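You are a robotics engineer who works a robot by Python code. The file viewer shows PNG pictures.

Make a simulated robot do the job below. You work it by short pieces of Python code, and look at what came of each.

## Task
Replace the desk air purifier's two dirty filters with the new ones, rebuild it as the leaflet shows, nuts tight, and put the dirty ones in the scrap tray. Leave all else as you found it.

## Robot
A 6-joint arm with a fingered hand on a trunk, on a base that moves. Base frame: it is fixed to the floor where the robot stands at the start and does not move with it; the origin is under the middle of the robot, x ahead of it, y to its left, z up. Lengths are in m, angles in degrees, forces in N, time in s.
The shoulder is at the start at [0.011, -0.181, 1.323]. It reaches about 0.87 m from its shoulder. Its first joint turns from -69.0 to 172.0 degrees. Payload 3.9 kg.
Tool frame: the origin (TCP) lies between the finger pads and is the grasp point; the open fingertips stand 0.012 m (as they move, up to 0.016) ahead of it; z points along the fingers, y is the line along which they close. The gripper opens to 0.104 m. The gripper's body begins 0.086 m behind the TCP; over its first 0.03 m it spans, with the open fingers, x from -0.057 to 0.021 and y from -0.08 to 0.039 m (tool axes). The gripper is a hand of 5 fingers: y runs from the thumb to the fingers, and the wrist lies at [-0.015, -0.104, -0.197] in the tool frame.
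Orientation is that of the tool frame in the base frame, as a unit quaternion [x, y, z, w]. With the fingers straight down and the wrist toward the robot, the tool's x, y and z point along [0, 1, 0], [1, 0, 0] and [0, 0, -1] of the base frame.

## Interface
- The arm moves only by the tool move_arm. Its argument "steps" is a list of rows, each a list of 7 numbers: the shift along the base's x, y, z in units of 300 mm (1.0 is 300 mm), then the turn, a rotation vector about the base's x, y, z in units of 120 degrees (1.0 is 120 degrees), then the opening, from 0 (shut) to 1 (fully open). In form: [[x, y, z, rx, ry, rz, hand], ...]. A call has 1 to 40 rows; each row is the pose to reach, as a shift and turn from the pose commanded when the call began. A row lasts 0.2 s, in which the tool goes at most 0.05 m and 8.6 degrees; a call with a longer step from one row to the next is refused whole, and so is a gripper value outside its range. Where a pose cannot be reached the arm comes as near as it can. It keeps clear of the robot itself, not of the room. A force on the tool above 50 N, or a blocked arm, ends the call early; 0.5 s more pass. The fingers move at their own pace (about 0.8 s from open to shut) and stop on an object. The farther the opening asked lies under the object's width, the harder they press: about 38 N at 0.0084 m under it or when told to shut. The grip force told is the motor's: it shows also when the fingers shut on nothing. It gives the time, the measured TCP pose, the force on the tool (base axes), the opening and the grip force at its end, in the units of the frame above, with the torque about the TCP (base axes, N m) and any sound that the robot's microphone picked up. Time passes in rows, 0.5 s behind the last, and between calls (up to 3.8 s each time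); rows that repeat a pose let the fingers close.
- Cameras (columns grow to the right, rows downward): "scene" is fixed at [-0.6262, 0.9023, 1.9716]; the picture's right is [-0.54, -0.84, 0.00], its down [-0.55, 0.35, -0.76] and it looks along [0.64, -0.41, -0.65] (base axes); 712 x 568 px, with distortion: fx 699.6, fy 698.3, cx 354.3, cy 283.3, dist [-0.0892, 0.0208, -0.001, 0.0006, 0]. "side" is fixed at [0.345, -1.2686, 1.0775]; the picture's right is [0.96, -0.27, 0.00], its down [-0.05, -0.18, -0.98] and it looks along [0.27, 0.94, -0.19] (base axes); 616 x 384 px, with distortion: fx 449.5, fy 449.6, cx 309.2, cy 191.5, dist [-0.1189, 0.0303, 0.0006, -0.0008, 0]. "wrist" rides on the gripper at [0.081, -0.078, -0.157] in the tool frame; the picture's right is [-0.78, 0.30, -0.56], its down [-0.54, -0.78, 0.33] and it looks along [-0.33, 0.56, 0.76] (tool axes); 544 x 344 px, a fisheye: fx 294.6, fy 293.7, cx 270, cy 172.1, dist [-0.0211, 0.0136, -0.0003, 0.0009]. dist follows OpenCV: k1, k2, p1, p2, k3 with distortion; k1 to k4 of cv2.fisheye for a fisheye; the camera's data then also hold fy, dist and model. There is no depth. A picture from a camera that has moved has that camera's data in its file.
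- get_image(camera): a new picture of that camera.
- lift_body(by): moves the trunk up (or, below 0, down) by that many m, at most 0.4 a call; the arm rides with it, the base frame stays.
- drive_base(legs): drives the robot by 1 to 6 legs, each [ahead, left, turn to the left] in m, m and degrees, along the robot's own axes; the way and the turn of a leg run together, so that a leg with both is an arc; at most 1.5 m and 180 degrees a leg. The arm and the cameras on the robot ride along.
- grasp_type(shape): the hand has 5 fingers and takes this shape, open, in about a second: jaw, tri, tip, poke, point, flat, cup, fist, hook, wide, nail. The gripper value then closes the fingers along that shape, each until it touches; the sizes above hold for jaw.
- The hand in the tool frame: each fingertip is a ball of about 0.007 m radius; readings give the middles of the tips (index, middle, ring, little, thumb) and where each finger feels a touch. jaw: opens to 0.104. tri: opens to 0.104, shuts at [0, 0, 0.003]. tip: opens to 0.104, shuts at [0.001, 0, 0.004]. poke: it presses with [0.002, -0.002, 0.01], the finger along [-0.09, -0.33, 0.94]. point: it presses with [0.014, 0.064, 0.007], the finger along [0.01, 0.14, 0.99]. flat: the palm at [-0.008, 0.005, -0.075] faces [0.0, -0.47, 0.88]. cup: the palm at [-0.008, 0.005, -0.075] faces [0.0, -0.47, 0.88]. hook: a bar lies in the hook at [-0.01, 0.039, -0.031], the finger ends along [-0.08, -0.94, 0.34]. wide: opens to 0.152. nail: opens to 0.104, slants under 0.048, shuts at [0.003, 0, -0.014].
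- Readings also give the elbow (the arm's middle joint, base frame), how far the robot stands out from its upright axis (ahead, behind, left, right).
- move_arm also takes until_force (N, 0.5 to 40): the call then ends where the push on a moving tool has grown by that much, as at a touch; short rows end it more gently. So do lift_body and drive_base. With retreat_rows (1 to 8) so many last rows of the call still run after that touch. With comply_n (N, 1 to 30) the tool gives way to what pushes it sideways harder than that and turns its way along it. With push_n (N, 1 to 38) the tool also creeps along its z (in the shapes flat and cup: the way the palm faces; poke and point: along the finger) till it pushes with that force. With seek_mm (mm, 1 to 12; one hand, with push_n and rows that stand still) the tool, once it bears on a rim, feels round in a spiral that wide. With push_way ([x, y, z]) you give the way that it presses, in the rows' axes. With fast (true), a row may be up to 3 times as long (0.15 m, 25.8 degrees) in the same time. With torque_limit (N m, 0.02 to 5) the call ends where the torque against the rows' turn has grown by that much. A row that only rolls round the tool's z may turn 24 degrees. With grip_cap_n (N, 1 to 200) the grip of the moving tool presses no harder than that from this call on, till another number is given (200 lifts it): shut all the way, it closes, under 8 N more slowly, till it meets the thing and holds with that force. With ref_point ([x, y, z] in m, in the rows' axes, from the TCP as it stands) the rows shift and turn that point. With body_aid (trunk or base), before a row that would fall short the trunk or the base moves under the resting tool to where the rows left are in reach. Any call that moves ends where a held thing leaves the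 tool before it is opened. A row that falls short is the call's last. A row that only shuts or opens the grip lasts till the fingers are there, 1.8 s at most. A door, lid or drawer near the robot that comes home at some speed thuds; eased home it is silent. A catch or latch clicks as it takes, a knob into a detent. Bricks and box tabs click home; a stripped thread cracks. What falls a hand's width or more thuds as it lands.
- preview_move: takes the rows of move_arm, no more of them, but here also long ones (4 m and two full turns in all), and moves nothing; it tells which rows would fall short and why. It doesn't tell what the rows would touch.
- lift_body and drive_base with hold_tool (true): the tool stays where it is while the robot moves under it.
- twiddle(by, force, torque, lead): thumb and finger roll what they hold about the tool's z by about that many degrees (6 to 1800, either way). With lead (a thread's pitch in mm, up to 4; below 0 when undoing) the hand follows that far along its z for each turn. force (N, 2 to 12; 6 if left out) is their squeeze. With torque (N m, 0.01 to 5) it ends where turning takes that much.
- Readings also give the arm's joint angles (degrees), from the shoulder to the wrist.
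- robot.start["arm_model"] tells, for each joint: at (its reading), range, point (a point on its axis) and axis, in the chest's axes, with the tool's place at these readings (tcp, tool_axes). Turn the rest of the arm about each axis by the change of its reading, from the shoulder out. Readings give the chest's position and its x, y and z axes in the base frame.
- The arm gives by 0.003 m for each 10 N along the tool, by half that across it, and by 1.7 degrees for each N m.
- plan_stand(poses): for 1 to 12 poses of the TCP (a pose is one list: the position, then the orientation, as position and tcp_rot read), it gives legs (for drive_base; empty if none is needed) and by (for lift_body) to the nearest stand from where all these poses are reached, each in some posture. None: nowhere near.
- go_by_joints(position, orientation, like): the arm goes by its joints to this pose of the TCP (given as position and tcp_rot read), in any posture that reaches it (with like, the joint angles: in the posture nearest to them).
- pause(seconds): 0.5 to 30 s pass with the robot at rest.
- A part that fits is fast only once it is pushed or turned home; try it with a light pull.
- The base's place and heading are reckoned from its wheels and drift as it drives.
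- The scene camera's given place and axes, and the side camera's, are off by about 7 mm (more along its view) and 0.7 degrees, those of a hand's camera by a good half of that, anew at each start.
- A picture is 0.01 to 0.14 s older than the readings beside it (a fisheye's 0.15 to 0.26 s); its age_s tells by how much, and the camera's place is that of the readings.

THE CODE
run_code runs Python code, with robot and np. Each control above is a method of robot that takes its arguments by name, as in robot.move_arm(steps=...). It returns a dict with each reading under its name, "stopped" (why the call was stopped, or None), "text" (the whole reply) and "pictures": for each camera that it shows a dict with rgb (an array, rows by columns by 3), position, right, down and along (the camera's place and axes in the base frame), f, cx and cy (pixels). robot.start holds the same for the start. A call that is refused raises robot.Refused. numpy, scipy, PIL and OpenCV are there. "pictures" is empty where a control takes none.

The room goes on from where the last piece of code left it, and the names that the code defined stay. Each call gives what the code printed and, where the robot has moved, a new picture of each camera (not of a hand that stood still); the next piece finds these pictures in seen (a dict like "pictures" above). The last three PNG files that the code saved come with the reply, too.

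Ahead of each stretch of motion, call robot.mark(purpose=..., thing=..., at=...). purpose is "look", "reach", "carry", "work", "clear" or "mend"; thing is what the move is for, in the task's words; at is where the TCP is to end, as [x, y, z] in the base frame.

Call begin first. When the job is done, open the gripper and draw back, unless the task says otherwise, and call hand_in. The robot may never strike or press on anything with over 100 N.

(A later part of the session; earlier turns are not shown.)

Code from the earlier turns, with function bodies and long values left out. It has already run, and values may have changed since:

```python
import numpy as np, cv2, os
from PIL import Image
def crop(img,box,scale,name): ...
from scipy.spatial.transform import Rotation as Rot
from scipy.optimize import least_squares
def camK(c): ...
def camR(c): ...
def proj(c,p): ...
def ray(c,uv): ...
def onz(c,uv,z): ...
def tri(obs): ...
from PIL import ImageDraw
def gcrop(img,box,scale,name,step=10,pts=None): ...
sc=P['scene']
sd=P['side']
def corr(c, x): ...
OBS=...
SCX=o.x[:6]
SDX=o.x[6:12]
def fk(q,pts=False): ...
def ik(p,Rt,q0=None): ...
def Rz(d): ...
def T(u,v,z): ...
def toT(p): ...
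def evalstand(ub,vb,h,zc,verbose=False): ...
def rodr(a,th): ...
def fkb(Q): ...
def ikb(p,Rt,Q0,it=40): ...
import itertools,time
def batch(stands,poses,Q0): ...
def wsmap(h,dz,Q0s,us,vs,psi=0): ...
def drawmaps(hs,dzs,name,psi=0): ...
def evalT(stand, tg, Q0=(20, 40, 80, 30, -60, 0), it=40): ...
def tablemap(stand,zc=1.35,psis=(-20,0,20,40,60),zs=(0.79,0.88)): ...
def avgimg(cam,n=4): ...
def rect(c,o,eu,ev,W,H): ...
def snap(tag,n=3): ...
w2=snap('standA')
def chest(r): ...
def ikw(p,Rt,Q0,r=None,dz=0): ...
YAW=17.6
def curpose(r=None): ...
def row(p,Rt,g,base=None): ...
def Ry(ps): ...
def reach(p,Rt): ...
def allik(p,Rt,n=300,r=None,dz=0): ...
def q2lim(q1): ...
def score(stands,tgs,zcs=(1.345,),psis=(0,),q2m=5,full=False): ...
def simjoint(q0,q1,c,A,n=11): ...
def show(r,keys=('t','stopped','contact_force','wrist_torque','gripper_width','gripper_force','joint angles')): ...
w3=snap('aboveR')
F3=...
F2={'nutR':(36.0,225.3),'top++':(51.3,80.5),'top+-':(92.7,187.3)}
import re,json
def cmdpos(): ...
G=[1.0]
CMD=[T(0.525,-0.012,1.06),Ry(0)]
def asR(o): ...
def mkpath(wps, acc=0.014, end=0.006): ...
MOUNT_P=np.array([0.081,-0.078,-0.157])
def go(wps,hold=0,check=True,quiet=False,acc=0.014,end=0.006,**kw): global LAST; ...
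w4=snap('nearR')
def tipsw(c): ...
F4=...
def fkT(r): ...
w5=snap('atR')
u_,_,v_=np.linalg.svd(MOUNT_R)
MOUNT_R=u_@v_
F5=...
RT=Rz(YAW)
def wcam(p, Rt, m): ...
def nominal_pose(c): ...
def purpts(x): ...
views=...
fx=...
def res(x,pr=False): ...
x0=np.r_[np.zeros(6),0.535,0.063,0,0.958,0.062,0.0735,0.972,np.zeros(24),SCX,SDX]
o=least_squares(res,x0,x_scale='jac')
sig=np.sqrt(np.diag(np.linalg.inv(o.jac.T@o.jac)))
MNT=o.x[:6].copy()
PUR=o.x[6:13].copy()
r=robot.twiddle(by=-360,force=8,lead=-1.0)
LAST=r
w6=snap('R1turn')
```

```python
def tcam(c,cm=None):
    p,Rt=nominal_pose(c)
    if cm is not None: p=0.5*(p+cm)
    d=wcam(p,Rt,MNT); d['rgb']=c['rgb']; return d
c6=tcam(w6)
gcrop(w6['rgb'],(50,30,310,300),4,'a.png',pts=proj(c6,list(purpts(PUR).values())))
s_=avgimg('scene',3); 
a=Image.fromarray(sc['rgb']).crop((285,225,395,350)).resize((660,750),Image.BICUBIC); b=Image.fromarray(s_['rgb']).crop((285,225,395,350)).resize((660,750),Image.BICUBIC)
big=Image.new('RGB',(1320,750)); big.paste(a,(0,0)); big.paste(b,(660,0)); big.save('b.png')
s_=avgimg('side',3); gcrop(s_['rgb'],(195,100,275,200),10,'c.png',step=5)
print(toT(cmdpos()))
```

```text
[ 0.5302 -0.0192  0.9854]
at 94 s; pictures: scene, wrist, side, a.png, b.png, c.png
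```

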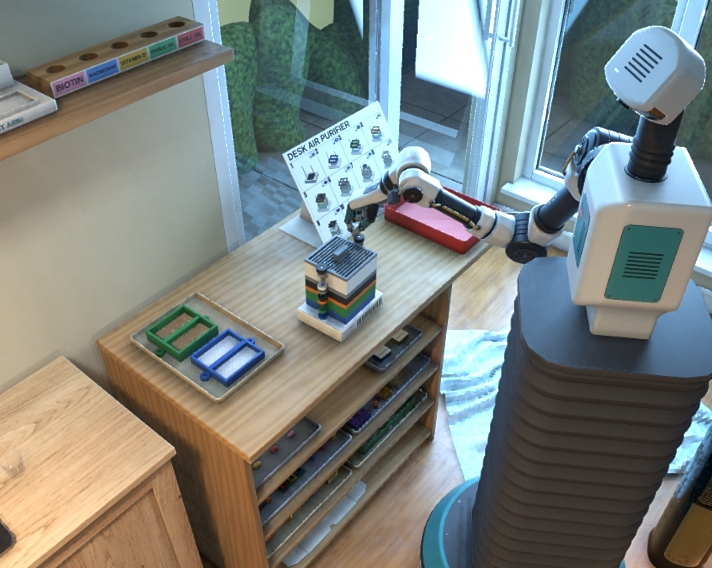

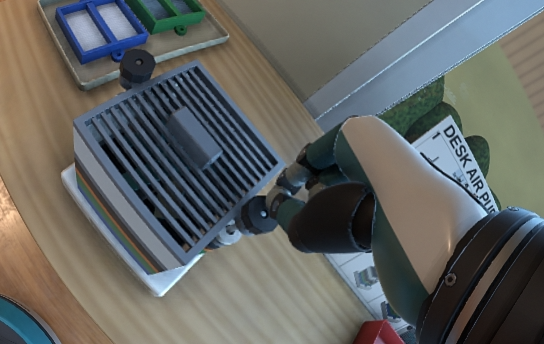

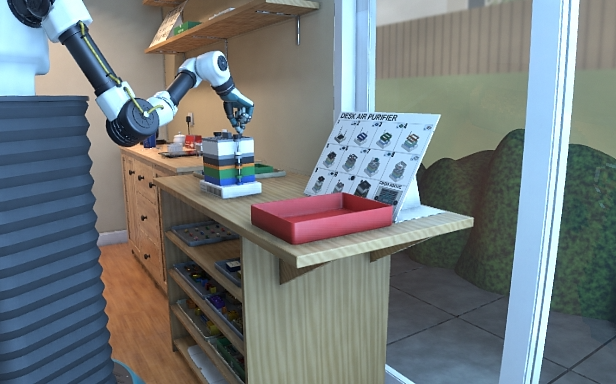

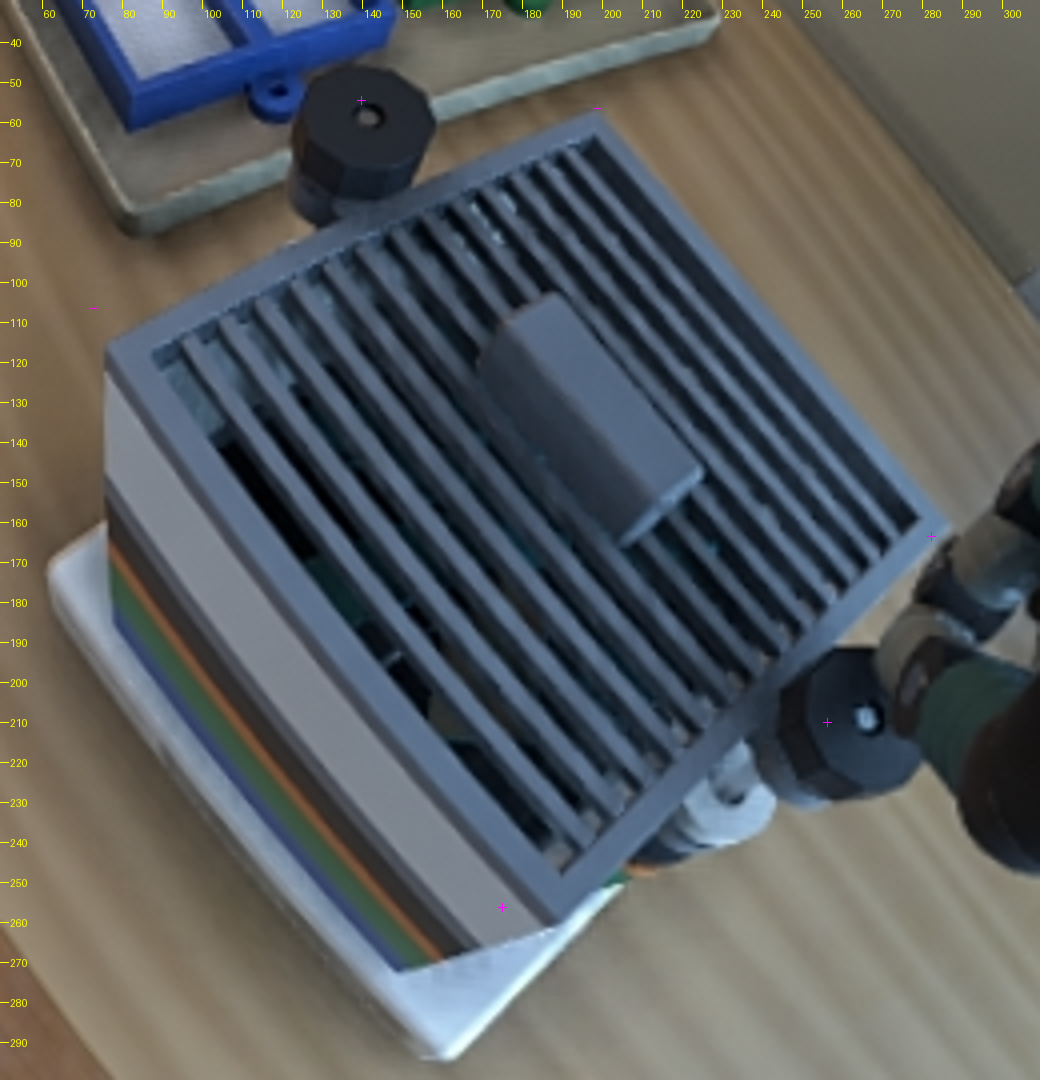

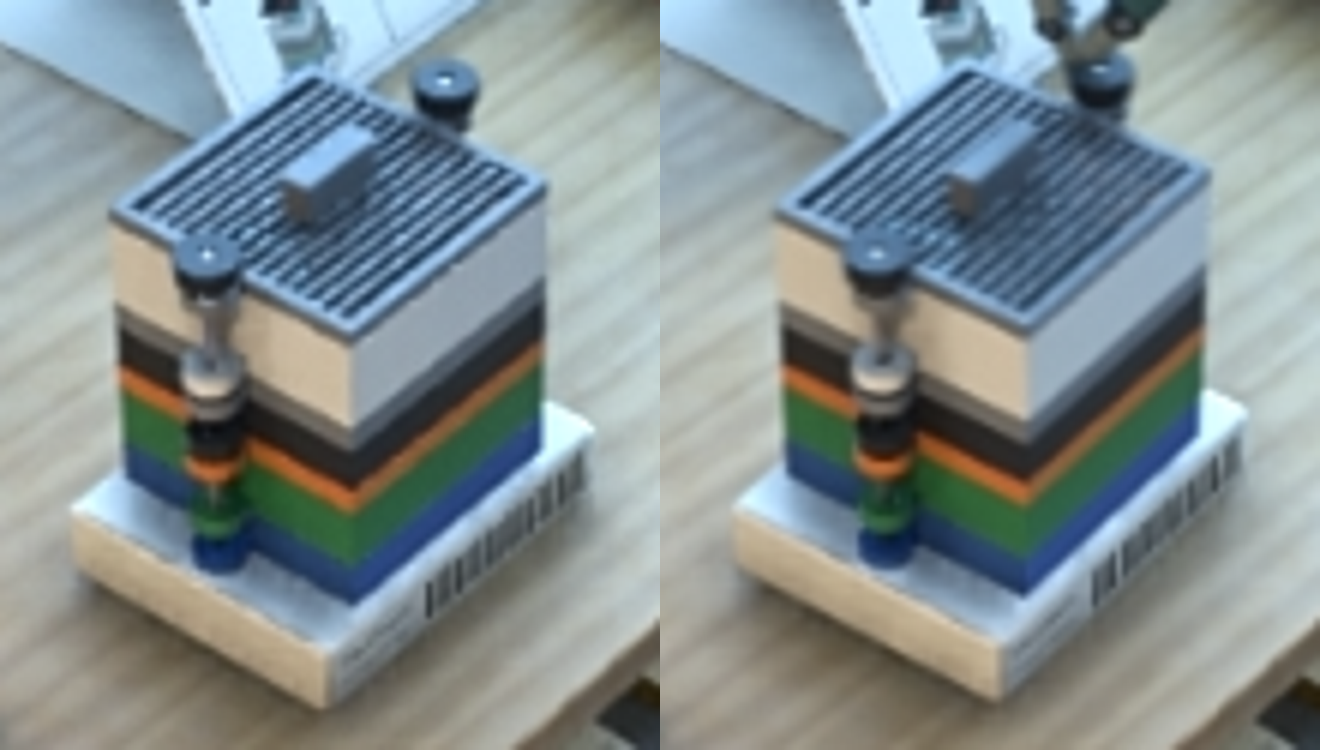

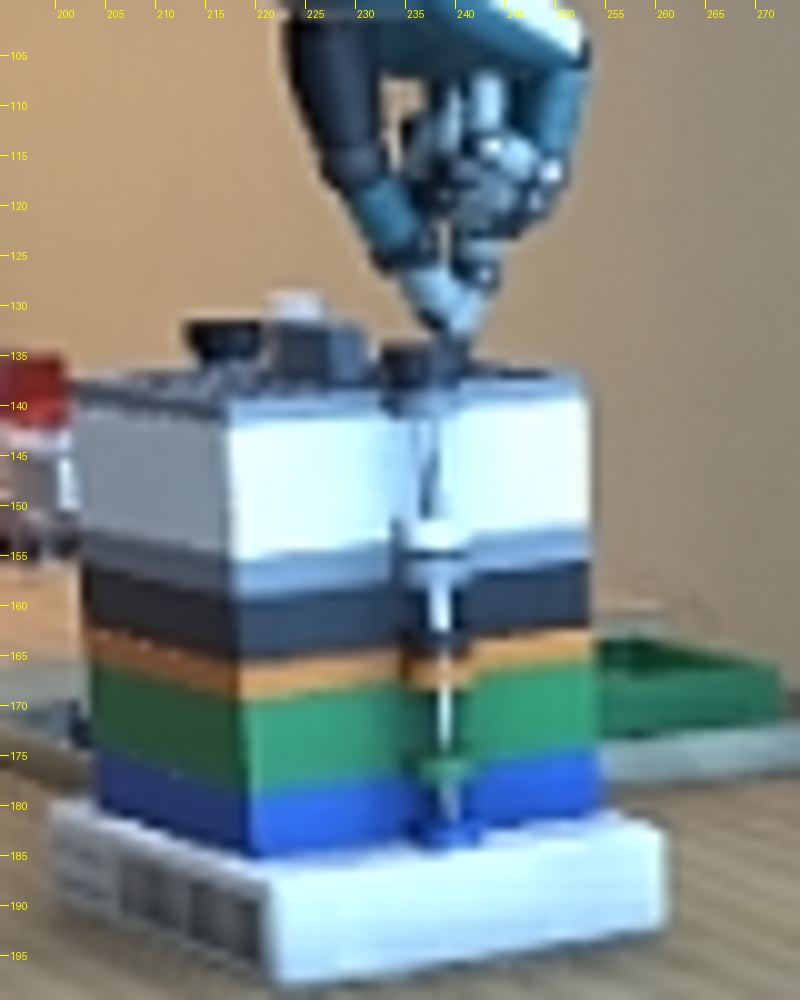

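```python
CMD[1]=curpose()[1]; CMD[0]=cmdpos(); G[0]=0.0
p=toT(CMD[0])
robot.mark(purpose="mend",thing="right thumb nut",at=list(T(p[0]+0.006,p[1]+0.004,p[2]+0.014)))
r=go([((p[0]+0.005,p[1]+0.002,p[2]+0.003),CMD[1],0.0,0.003,0.002),((p[0]+0.006,p[1]+0.003,p[2]+0.009),CMD[1],0.0,0.004,0.002),((p[0]+0.006,p[1]+0.007,p[2]+0.014),15,0.42,0.01)])
print(r['fingertips'])
w7=snap('freed'); c7=tcam(w7)
gcrop(w7['rgb'],(50,50,310,320),4,'a.png',pts=proj(c7,list(purpts(PUR).values())))
gcrop(w7['rgb'],(210,170,310,270),9,'b.png')
```

```text
TCP(table) [ 0.5331 -0.0115  0.9975] rot [-0.02  0.41 15.01] {'t': 98.5, 'stopped': None, 'contact_force': [0.2, 0.2, 0.8], 'wrist_torque': [-0.03, -0.02, -0.01], 'gripper_width': 0.0437, 'gripper_force': 0.1, 'joint angles': [18.9, 16.4, 0.0, 107.8, 5.8, -91.1, 18.3]}
    ["joints allow a turn about the tool's z of: [80.0, -100.0]"]
    cmd [ 0.5324 -0.0143  0.9995] rows 9
[[0.0003, 0.0292, 0.004], [-0.009, -0.0041, -0.0469], [-0.0248, -0.0072, -0.0544], [-0.0364, -0.0081, -0.0626], [0.0002, -0.0299, 0.003]]
at 99 s; pictures: scene, wrist, side, a.png, b.png
```

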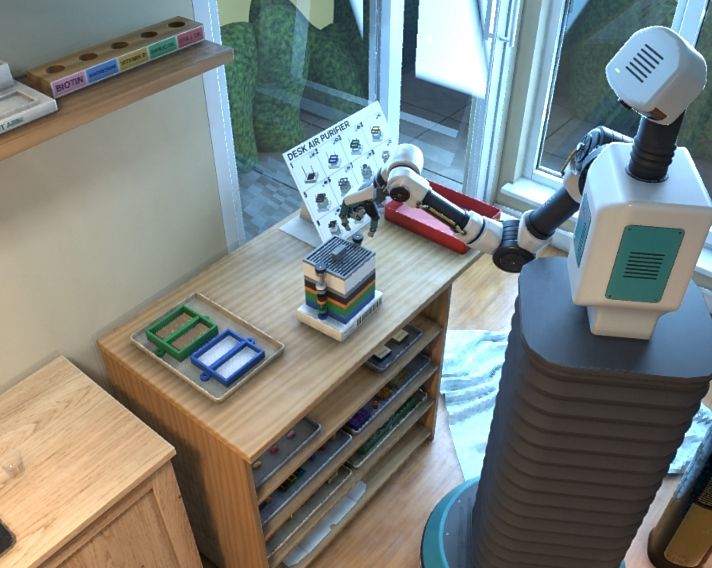

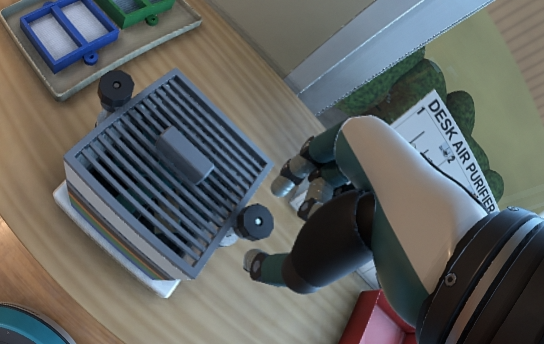

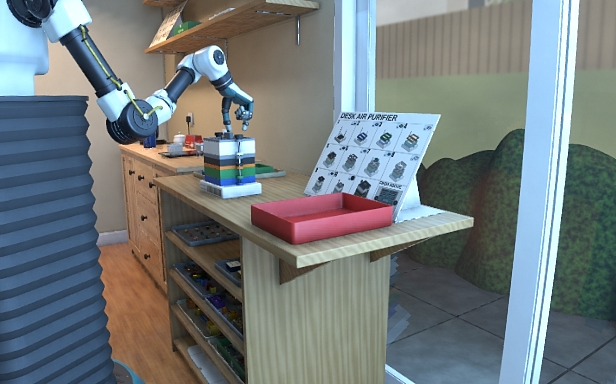

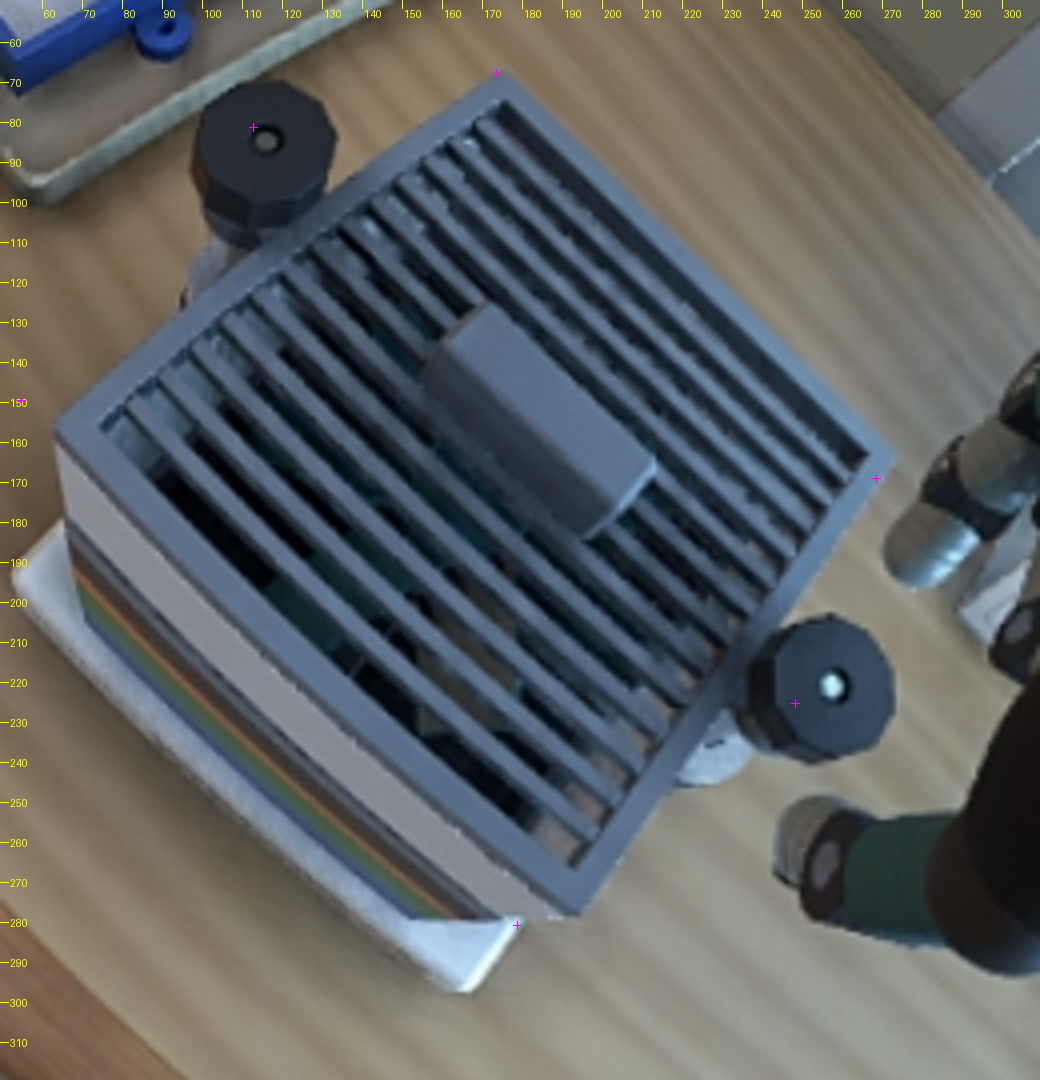

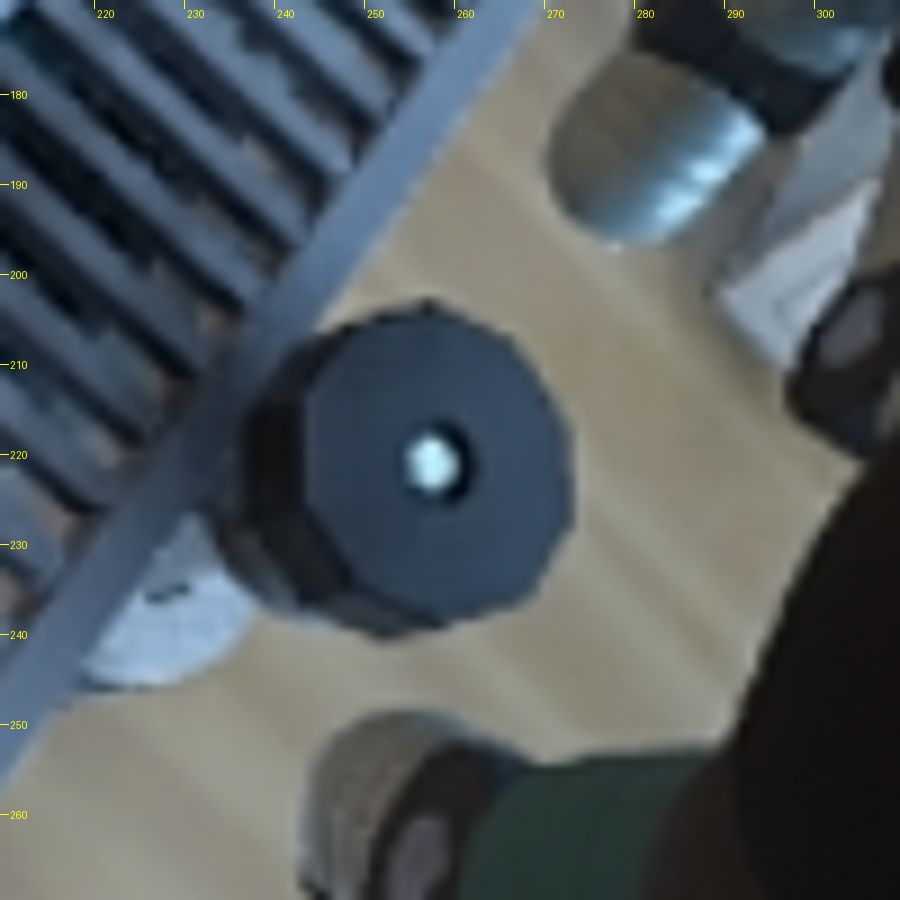

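```python
from scipy.ndimage import map_coordinates, gaussian_filter
def cmdpos():
    acc=[]
    for k,rv in enumerate(([0,0,0],[0,0,1.5],[1.5,0,0],[0,1.5,0])):
        d=(np.array([[0,0,0],[.25,.5,.75],[.5,.75,.25],[.75,.25,.5]])[k])*0.001
        t=robot.preview_move(steps=[list(d/0.3)+rv+[G[0]]])['text']
        tips=np.array(json.loads(re.search(r'\(base frame\): (\[\[.*\]\])',t).group(1)))
        acc.append(tips.mean(0)-d)
    return np.mean(acc,0)
t0=time.time(); print(toT(cmdpos()),toT(CMD[0]),time.time()-t0)
def seg(a,b,n=12,m=0.08):
    a=np.array(a,float);b=np.array(b,float); t=np.linspace(m,1-m,n)[:,None]
    return a+(b-a)*t,np.tile((b-a)/np.linalg.norm(b-a),(n,1))
def circ(c,r,n=20,a0=0,a1=360):
    th=np.radians(np.linspace(a0,a1,n,endpoint=(a1-a0<360))); 
    return np.array(c)+r*np.c_[np.cos(th),np.sin(th),0*th],np.c_[-np.sin(th),np.cos(th),0*th]
def cat(L): return np.concatenate([l[0] for l in L]),np.concatenate([l[1] for l in L])
def place(M,u,v,yaw,z=0,tilt=(0,0)):
    Rm=Rz(yaw)@Rot.from_rotvec([tilt[0],tilt[1],0],degrees=True).as_matrix()
    return (M[0]@Rm.T+[u,v,z])@RT.T, M[1]@Rm.T@RT.T
def edgesearch(cam,P_,D_,rad,mask=None):
    img=cam['rgb'].astype(float); uv=proj(cam,P_); t=proj(cam,P_+D_*0.001)-uv; t/=np.linalg.norm(t,axis=1,keepdims=True); n=np.c_[-t[:,1],t[:,0]]
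    s=np.arange(-rad-1,rad+1.01,0.25); prof=0
    for o_ in (-1,0,1):
        X=uv[:,None]+s[None,:,None]*n[:,None]+o_*t[:,None]
        prof=prof+np.stack([map_coordinates(img[...,k],[X[...,1],X[...,0]],order=3,mode='nearest') for k in range(3)],-1)/3
    g=np.linalg.norm(prof[:,4:]-prof[:,:-4],axis=-1); ss=s[2:-2]
    w=g*np.exp(-0.5*(ss/(rad*0.9))**2)
    ismax=np.zeros_like(g,bool); ismax[:,1:-1]=(g[:,1:-1]>=g[:,2:])&(g[:,1:-1]>=g[:,:-2])
    i=np.clip(np.argmax(w*ismax,1),1,len(ss)-2); k=np.arange(len(i)); a,b,c_=g[k,i-1],g[k,i],g[k,i+1]
    off=ss[i]+0.25*np.clip(0.5*(a-c_)/np.minimum(a-2*b+c_,-1e-6),-1,1)
    ok=(b>7)&ismax[k,i]&(uv[:,0]>3)&(uv[:,1]>3)&(uv[:,0]<img.shape[1]-4)&(uv[:,1]<img.shape[0]-4)
    if mask is not None: ok&=mask(uv)
    return uv+n*off[:,None],n,ok
def fit(cams,model,x0,prior=None,rads=(5,3,2,1.5),mask=None,draw=None,box=None,scale=4,verbose=True):
    # model(x,i)->(P,D) for camera i
    x=np.array(x0,float); x00=x.copy(); cams=cams if isinstance(cams,list) else [cams]
    for rad in rads:
        E=[edgesearch(c,*model(x,i),rad,mask) for i,c in enumerate(cams)]
        def rs(x):
            r=[(((proj(c,model(x,i)[0])-e)*n).sum(1))[ok] for i,(c,(e,n,ok)) in enumerate(zip(cams,E))]
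            r=np.concatenate(r)/0.3
            return r if prior is None else np.r_[r,(x-x00)/np.array(prior)]
        o=least_squares(rs,x,loss='cauchy',x_scale='jac'); x=o.x
    r=rs(x)[:sum(e[2].sum() for e in E)]*0.3
    if verbose: print('fit n',len(r),'med',np.median(np.abs(r)).round(2),'inl',(np.abs(r)<0.6).mean().round(2),'x',np.round(x,4))
    if draw:
        c=cams[0]; uv=proj(c,model(x,0)[0])
        if box is None:
            box=(max(0,int(uv[:,0].min())-25),max(0,int(uv[:,1].min())-25),min(c['rgb'].shape[1],int(uv[:,0].max())+25),min(c['rgb'].shape[0],int(uv[:,1].max())+25))
        im=Image.fromarray(c['rgb']).crop(box); im=im.resize((int(im.width*scale),int(im.height*scale)),Image.BICUBIC); d=ImageDraw.Draw(im)
        for p,ok in zip(uv,E[0][2]):
            X=(p[0]-box[0]+.5)*scale;Y=(p[1]-box[1]+.5)*scale; d.ellipse([X-1.2,Y-1.2,X+1.2,Y+1.2],fill=(255,255,0) if ok else (255,0,0))
        im.save(draw)
    return x
def square(a,z=0,n=14,b=None):
    b=b or a
    return cat([seg((a,b,z),(-a,b,z),n),seg((-a,b,z),(-a,-b,z),n),seg((-a,-b,z),(a,-b,z),n),seg((a,-b,z),(a,b,z),n)])
def cmdcam(c):
    p,Rt=nominal_pose(c); Rm=Rot.from_matrix(np.array([Rt,c['cmdR']])).mean().as_matrix()
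    d=wcam(c['cmdp'],Rm,MNT); d['rgb']=c['rgb']; return d
_snap=snap
def snap(tag,n=2):
    c=_snap(tag,n); c['cmdp']=CMD[0].copy(); c['cmdR']=CMD[1].copy(); c['cam']=cmdcam(c); return c
CMD[0]=cmdpos()
w7['cmdp']=CMD[0].copy(); w7['cmdR']=CMD[1].copy(); w7['cam']=cmdcam(w7)
A_=0.0614; B_=0.0727
def topmodel(x,i=0):
    return place(cat([square(A_),circ((0,B_,x[4]),x[6],12),circ((0,-B_,x[5]),x[6],12)]),x[0],x[1],x[2],x[3])
for c,cm,x0 in ((w4,(0.538,-0.0105,1.003),(0.53,0.064,0.3)),(w5,(0.536,-0.0115,0.972),(0.53,0.064,0.3)),(w7,None,(0.533,0.061,3.5))):
    if cm: c['cmdp']=T(*cm); c['cmdR']=Ry(0); c['cam']=cmdcam(c)
    x=fit(c['cam'],topmodel,list(x0)+[0.9638,0.0143,0.0143,0.003],prior=[.01,.01,5,.01,.003,.003,.001],draw='a.png')
for nm,v in (('R',-0.010),('L',0.134)):
    ps=np.arange(-70,130,15)
    Qp=np.array([20,10,100,-10,-90,28.]); 
    for p_ in ps:
        Q,e,s,PP=ikw(T(0.535,v,0.976),Ry(p_),Qp); print(nm,p_,np.round(Q[0]),e.round(3),s.round(3))
```

```text
[ 0.5336 -0.0132  0.9985] [ 0.5324 -0.0143  0.9995] 1.4925425052642822
fit n 80 med 0.26 inl 0.81 x [0.5289 0.0649 0.472  0.9659 0.014  0.0131 0.0019]
fit n 79 med 0.14 inl 0.87 x [0.5304 0.0641 0.4147 0.9618 0.0136 0.013  0.002 ]
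fit n 79 med 0.26 inl 0.75 x [0.5347 0.0623 3.1117 0.9588 0.0199 0.0235 0.0009]
R -70 [  36.    0.   72.  -39. -111.   88.] [0.] [0.116]
R -55 [  31.    0.   80.  -38. -105.   74.] [0.] [0.127]
R -40 [ 27.   1.  87. -34. -99.  61.] [0.] [0.13]
R -25 [ 24.   4.  94. -27. -94.  48.] [0.] [0.123]
R -10 [ 21.   7.  99. -16. -91.  36.] [0.] [0.115]
R 5 [ 18.  12. 103.  -4. -88.  25.] [0.] [0.107]
R 20 [ 17.  18. 105.  10. -86.  15.] [0.] [0.101]
R 35 [ 16.  24. 106.  25. -83.   4.] [0.] [0.097]
R 50 [ 17.  29. 103.  39. -82. -10.] [0.] [0.095]
R 65 [ 20.  32.  99.  51. -84. -25.] [0.] [0.096]
R 80 [ 25.  33.  93.  59. -90. -40.] [0.] [0.095]
R 95 [ 31.  31.  85.  64. -98. -56.] [0.] [0.089]
R 110 [  37.   29.   76.   64. -107.  -72.] [0.] [0.08]
R 125 [  44.   26.   65.   60. -115.  -88.] [0.001] [0.066]
L -70 [  53.  -12.   40.  -43. -105.  105.] [0.] [0.065]
L -55 [  46.  -13.   53.  -47. -100.   88.] [0.] [0.087]
L -40 [ 40. -13.  63. -46. -94.  72.] [0.] [0.103]
L -25 [ 36. -13.  71. -42. -88.  57.] [0.] [0.116]
L -10 [ 33. -11.  78. -35. -84.  41.] [0.] [0.125]
L 5 [ 31.  -9.  84. -25. -81.  25.] [0.] [0.127]
L 20 [ 30.  -6.  88. -13. -81.  11.] [0.] [0.127]
L 35 [ 30.  -1.  90.   1. -83.  -3.] [0.] [0.126]
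L 50 [ 31.   3.  89.  14. -85. -16.] [0.] [0.127]
L 65 [ 34.   7.  86.  26. -88. -29.] [0.] [0.126]
L 80 [ 38.   9.  81.  36. -92. -42.] [0.] [0.111]
L 95 [ 43.  10.  72.  42. -97. -57.] [0.] [0.093]
L 110 [  49.   10.   61.   45. -102.  -72.] [0.] [0.072]
L 125 [  57.    9.   45.   43. -106.  -90.] [0.] [0.045]
at 99 s; pictures: scene, wrist, side, a.png
```

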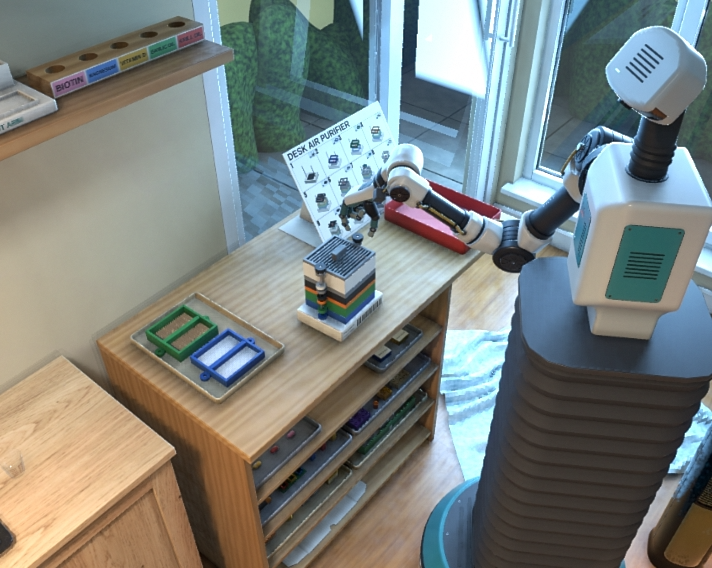

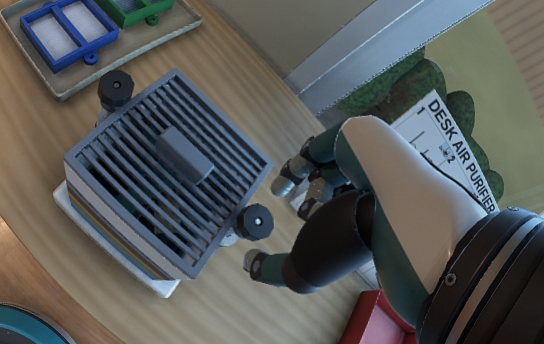

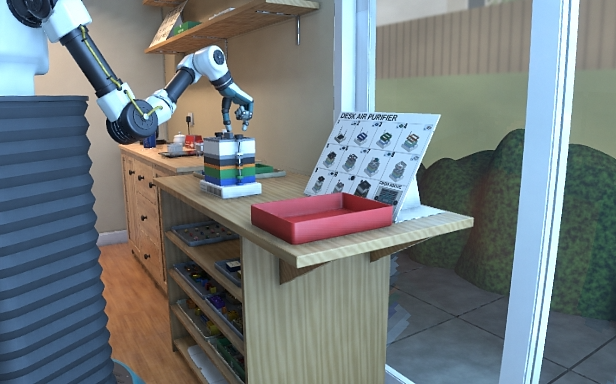

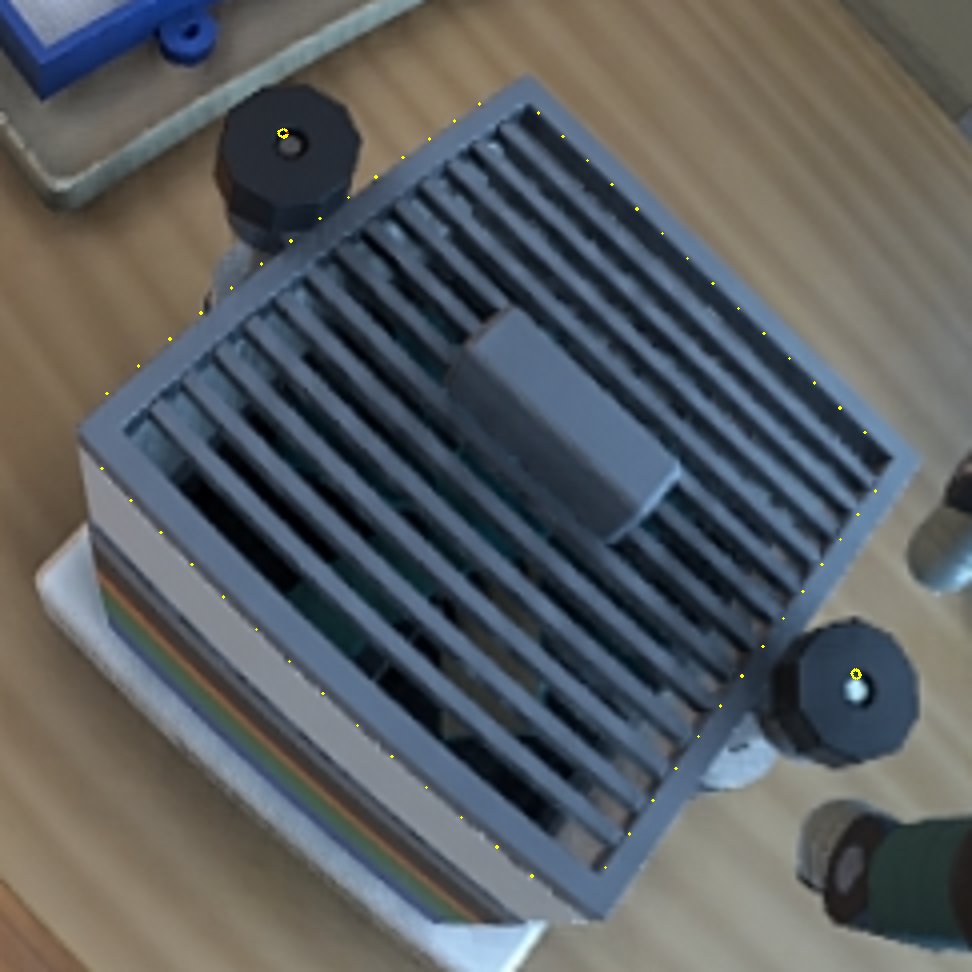

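```python
def pnp(cam,pts,uvs,x0,verbose=True,prior=None):
    pts=np.array(pts,float); x0=np.array(x0,float)
    def rs(x):
        r=(proj(cam,place((pts,pts),*x)[0])-np.array(uvs)).ravel()
        return r if prior is None else np.r_[r,0.5*(x-x0)/np.array(prior)]
    o=least_squares(rs,x0,x_scale='jac')
    if verbose: print('pnp',o.x.round(4),'res',np.abs(o.fun).max().round(2))
    return o.x
CORN=lambda a,z=0:[(a,a,z),(-a,a,z),(a,-a,z),(-a,-a,z)]
F7={'top++':(174.2,66.3),'top-+':(62.7,156),'top+-':(273.2,163),'top--':(193.5,278.7)}
def poly(c,r,ang,n=10,k=3,sides=None):
    V=[np.array(c)+r*np.array([np.cos(np.radians(ang+360/n*i)),np.sin(np.radians(ang+360/n*i)),0]) for i in range(n+1)]
    return cat([seg(V[i],V[i+1],k,0.25) for i in range(n)])
def topmodel(x,i=0): return place(cat([square(A_)]),x[0],x[1],x[2],x[3])
def nutfit(cam,u,v,z,draw=None,mask=None):
    best=None
    def nm(x,i=0): return place(cat([poly((0,0,0),x[3],0),circ((0,0,0),x[4],12)]),x[0],x[1],x[2],z)
    out=[]
    for a in (0,12,24):
        x=fit(cam,nm,[u,v,a,0.0135,0.0032],prior=[.005,.005,30,.001,.0005],rads=(2.5,1.5,1.2),verbose=False,mask=mask)
        e,n,ok=edgesearch(cam,*nm(x),1.2,mask); r=np.abs(((proj(cam,nm(x)[0])-e)*n).sum(1)); out.append((np.where(ok,np.minimum(r,0.6),0.6).mean(),x))
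    sc_,x=min(out,key=lambda t:t[0])
    if draw: fit(cam,nm,x,prior=[.005,.005,30,.001,.0005],rads=(1.2,),draw=draw,scale=10,verbose=False,mask=mask)
    x[2]%=36; print('  nut',x.round(4),round(sc_,2)); return x
for c,F in ((w4,F4),(w5,F5),(w7,F7)):
    x=pnp(c['cam'],CORN(A_),[F[k] for k in('top++','top-+','top+-','top--')],[0.53,0.06,0,0.964])
    x=fit(c['cam'],topmodel,x,rads=(1.5,1.2),draw='a.png')
    for sgn in (1,-1):
        p=toT(place((np.array([[0,sgn*B_,0.0143]]),np.zeros((1,3))),*x)[0][0]); print('  pred',p)
        nutfit(c['cam'],*p,draw='b.png' if sgn>0 else 'c.png')
PUR=x.copy()
```

```text
pnp [0.5298 0.0649 0.4534 0.9649] res 0.22
fit n 56 med 0.12 inl 0.86 x [0.5297 0.065  0.4417 0.965 ]
  pred [0.5291 0.1377 0.9793]
  nut [ 0.5292  0.1375 35.9655  0.014   0.0019] 0.21
  pred [ 0.5303 -0.0077  0.9793]
  nut [ 0.5301 -0.0078 33.3085  0.0136  0.0021] 0.29
pnp [0.5303 0.0642 0.1981 0.9618] res 0.44
fit n 55 med 0.1 inl 0.96 x [0.5304 0.0642 0.4702 0.9618]
  pred [0.5298 0.1369 0.9761]
  nut [0.5298 0.1367 0.4857 0.014  0.0019] 0.23
  pred [ 0.531  -0.0085  0.9761]
  nut [ 0.5303 -0.0081 35.1797  0.0141  0.002 ] 0.24
pnp [0.5347 0.0596 3.5216 0.9653] res 0.77
fit n 55 med 0.12 inl 0.95 x [0.5349 0.0593 3.4673 0.9659]
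  pred [0.5306 0.1319 0.9802]
  nut [0.53   0.1316 2.2584 0.0138 0.003 ] 0.29
  pred [ 0.5393 -0.0133  0.9802]
  nut [ 0.5385 -0.0134  3.5405  0.0136  0.0029] 0.24
at 99 s; pictures: a.png, b.png, c.png
```

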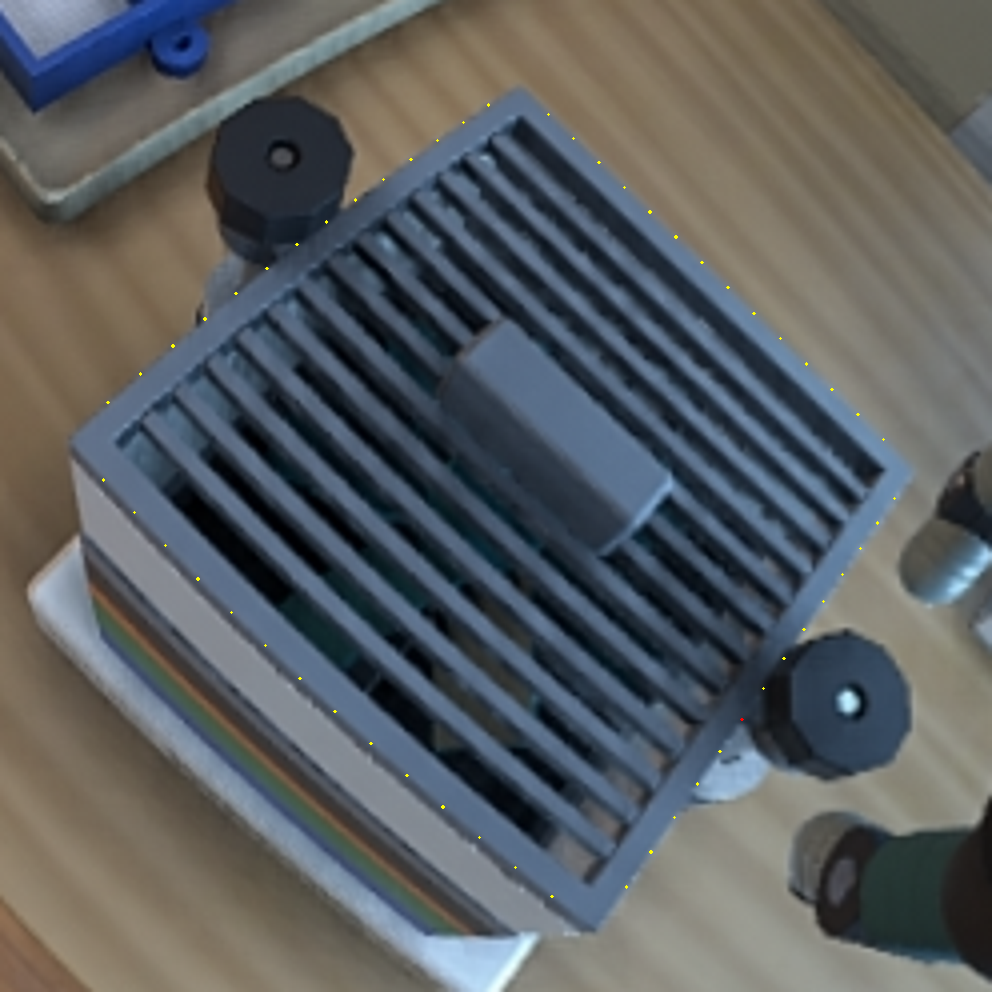

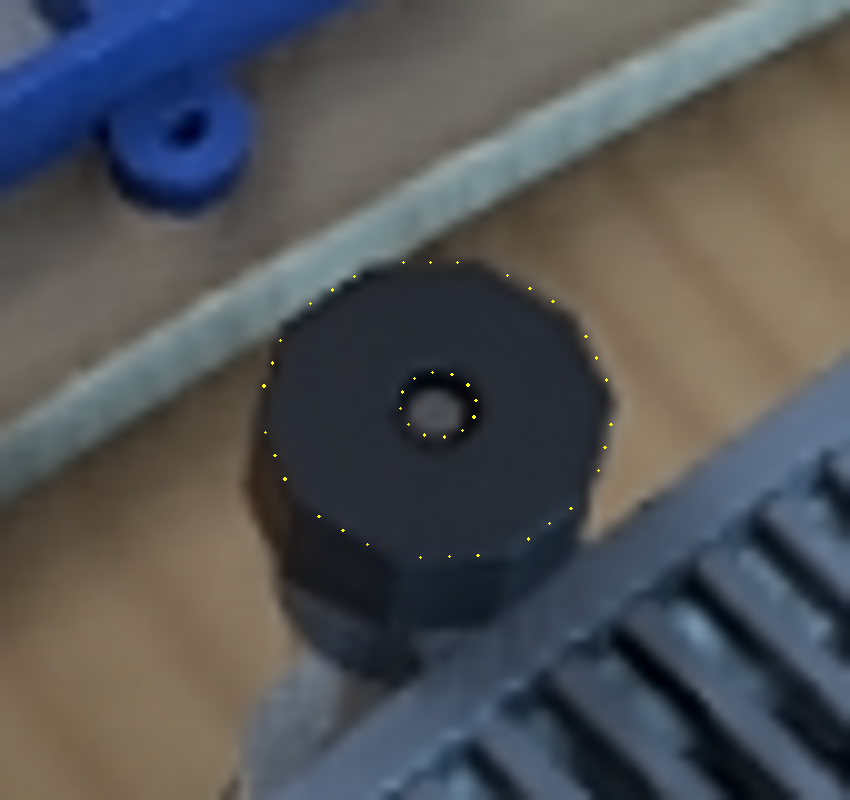

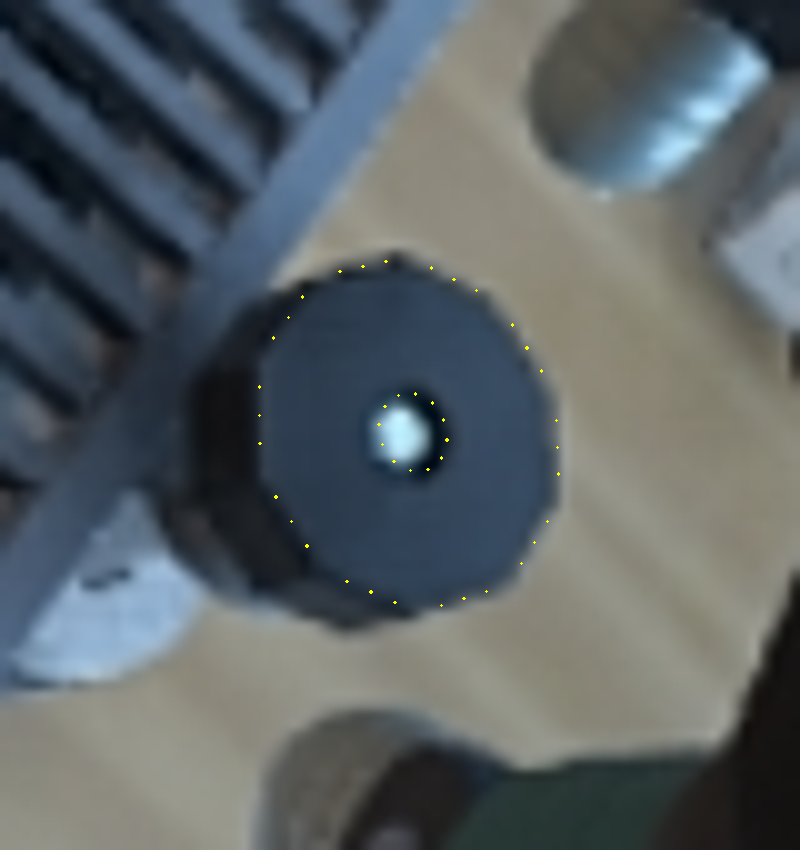

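```python
NR=np.array([0.5388,-0.0134])
robot.mark(purpose="reach",thing="right thumb nut",at=list(T(*NR,0.9775)))
r=go([((*NR,0.992),-8,0.40,0.03,0.008),((*NR,0.977),-14.5,0.38,0.012)])
w8=snap('R-14')
x=fit(w8['cam'],topmodel,PUR,rads=(3,1.5,1.2),draw='a.png')
p=toT(place((np.array([[0,-B_,0.0143]]),np.zeros((1,3))),*x)[0][0]); print('  pred',p)
nutfit(w8['cam'],*p,draw='b.png'); print(r['fingertips'])
```

```text
TCP(table) [ 0.5378 -0.0127  0.9779] rot [ -0.04   0.25 -14.68] {'t': 100.7, 'stopped': None, 'contact_force': [0.2, 1.0, 0.3], 'wrist_torque': [0.02, 0.0, 0.02], 'gripper_width': 0.041, 'gripper_force': 0.1, 'joint angles': [22.2, 6.2, 0.0, 97.8, -19.6, -92.7, 39.8]}
    ["joints allow a turn about the tool's z of: [60.0, -130.0]"]
    cmd [ 0.5388 -0.0134  0.977 ] rows 9
fit n 55 med 0.16 inl 0.93 x [0.536  0.0593 2.414  0.9634]
  pred [ 0.539  -0.0133  0.9777]
  nut [ 0.5382 -0.0131  2.7525  0.0135  0.0033] 0.26
[[0.0004, 0.0269, 0.0047], [-0.009, -0.0041, -0.0469], [-0.0248, -0.0072, -0.0544], [-0.0366, -0.0076, -0.0609], [-0.0011, -0.0275, 0.0029]]
at 101 s; pictures: scene, wrist, side, a.png, b.png
```

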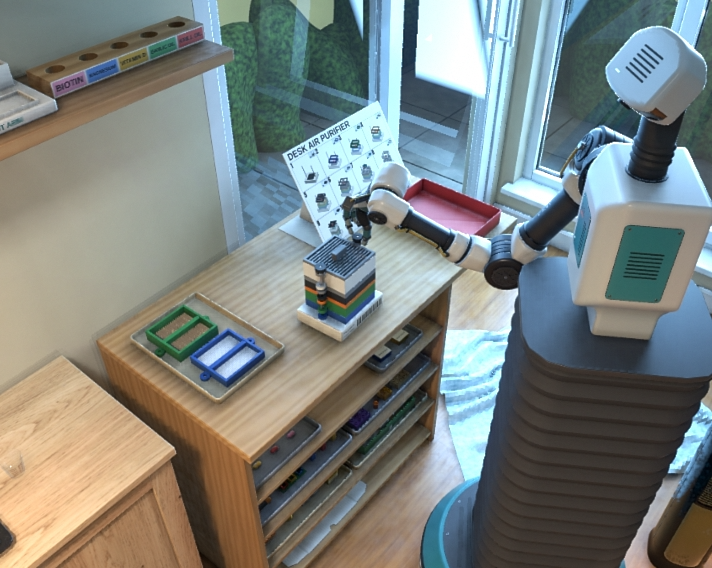

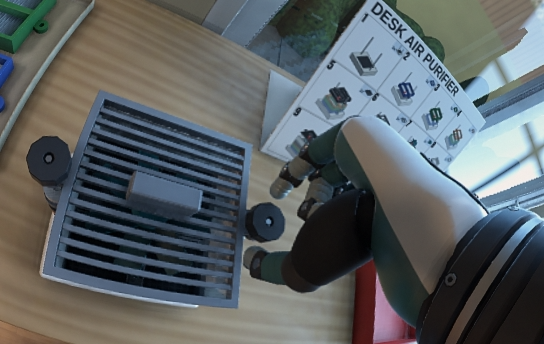

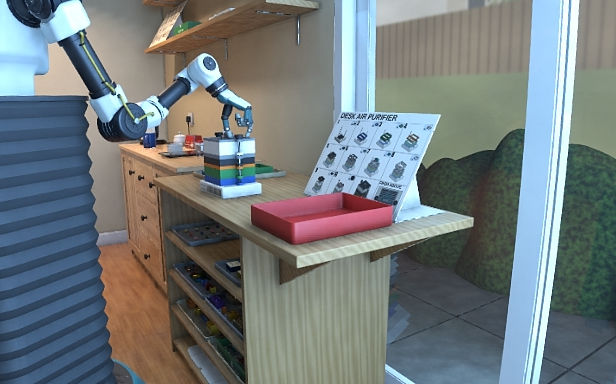

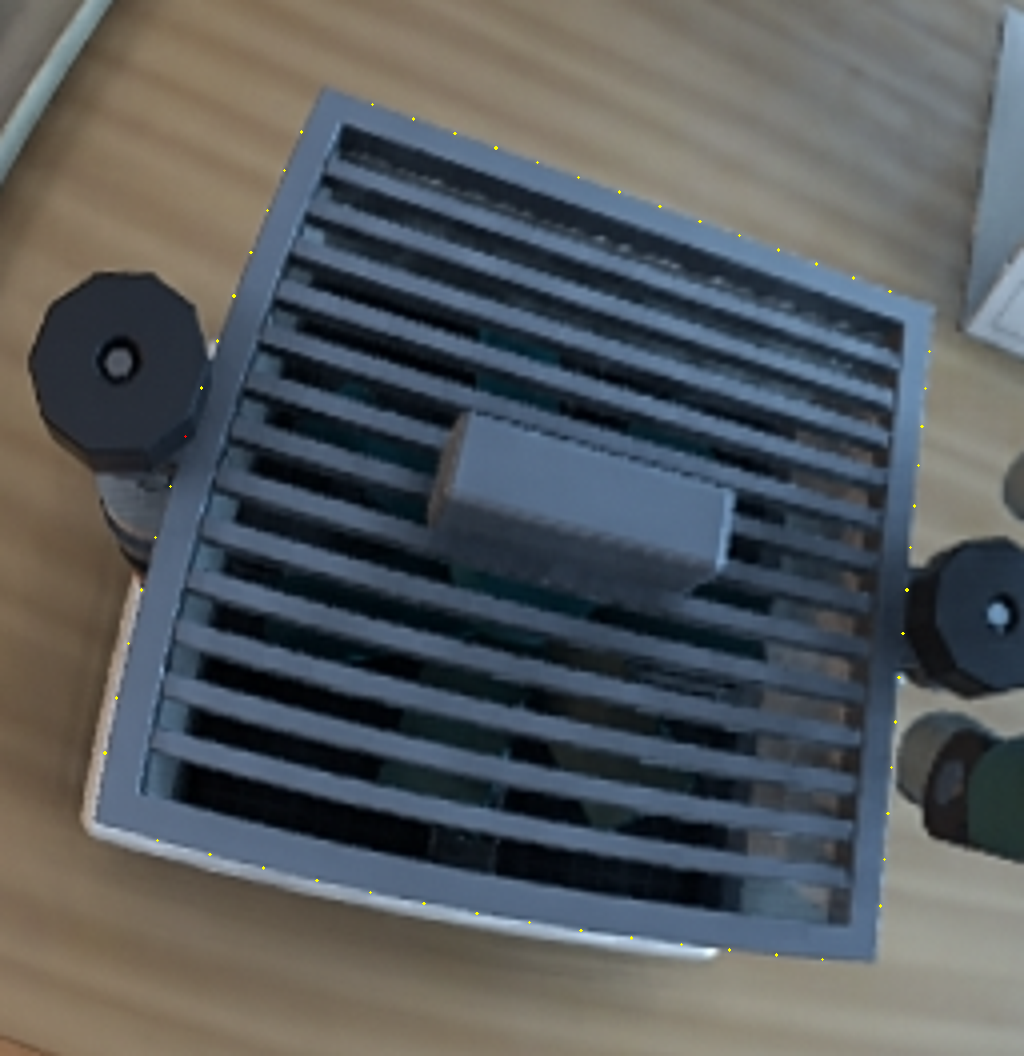

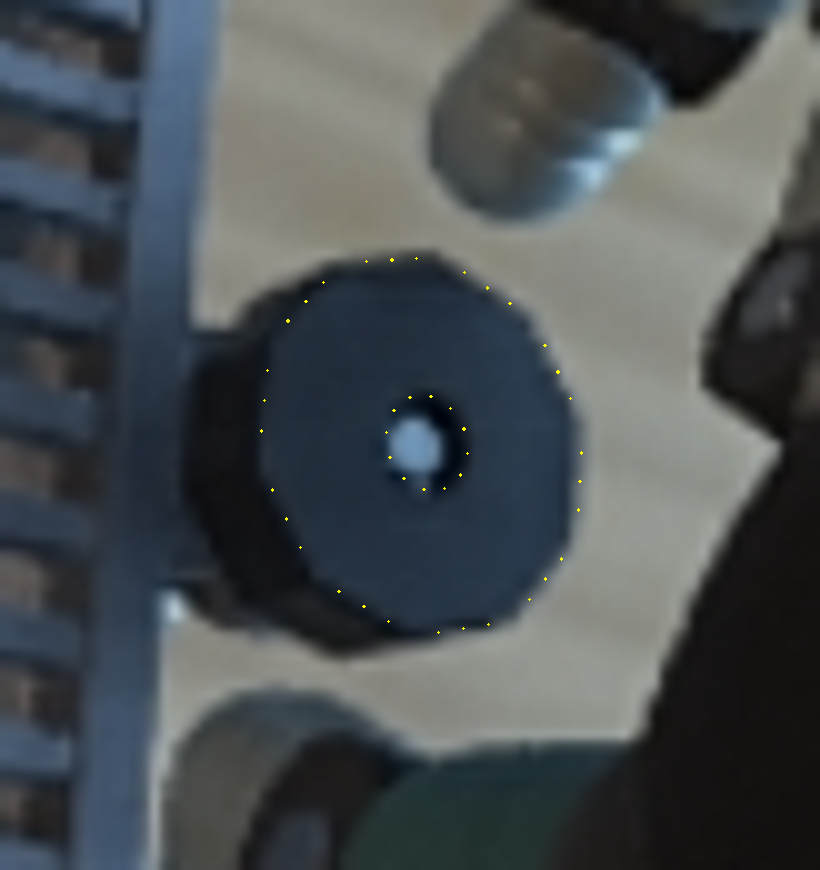

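```python
def grip(g,hold=1,**kw):
    global LAST
    r=robot.move_arm(steps=[[0,0,0,0,0,0,g]]*hold,**kw); LAST=r; G[0]=g; show(r); print('   tips',r['fingertips']); return r
robot.mark(purpose="work",thing="right thumb nut",at=list(T(*NR,0.977)))
r=grip(0.15,hold=3,grip_cap_n=20)
w9=snap('Rgrip')
x=fit(w9['cam'],topmodel,x,rads=(3,1.5,1.2))
gcrop(w9['rgb'],(220,170,320,270),9,'b.png')
s_=avgimg('side',2); gcrop(s_['rgb'],(205,100,265,160),14,'c.png',step=5)
```

```text
TCP(table) [ 0.5381 -0.0127  0.9779] rot [ -0.04   0.25 -14.68] {'t': 102.2, 'stopped': None, 'contact_force': [0.0, -0.2, 0.1], 'wrist_torque': [0.02, 0.0, 0.0], 'gripper_width': 0.0222, 'gripper_force': 20.2, 'joint angles': [22.2, 6.2, 0.0, 97.8, -19.7, -92.7, 39.7]}
    ['mean force: [0.06, -0.03, -0.15]', 'touch: [[-0.0001, 0.0125, 0.0035], -, -, -, [0.0002, -0.0122, 0.0018]]', "joints allow a turn about the tool's z of: [60.0, -130.0]"]
   tips [[0.0003, 0.0173, 0.0029], [-0.0079, -0.0039, -0.0559], [-0.0242, -0.0059, -0.0638], [-0.0361, -0.007, -0.0689], [0.0019, -0.0181, 0.0021]]
fit n 55 med 0.17 inl 0.89 x [0.5346 0.0596 3.4195 0.9649]
at 102 s; pictures: scene, wrist, side, b.png, c.png
```

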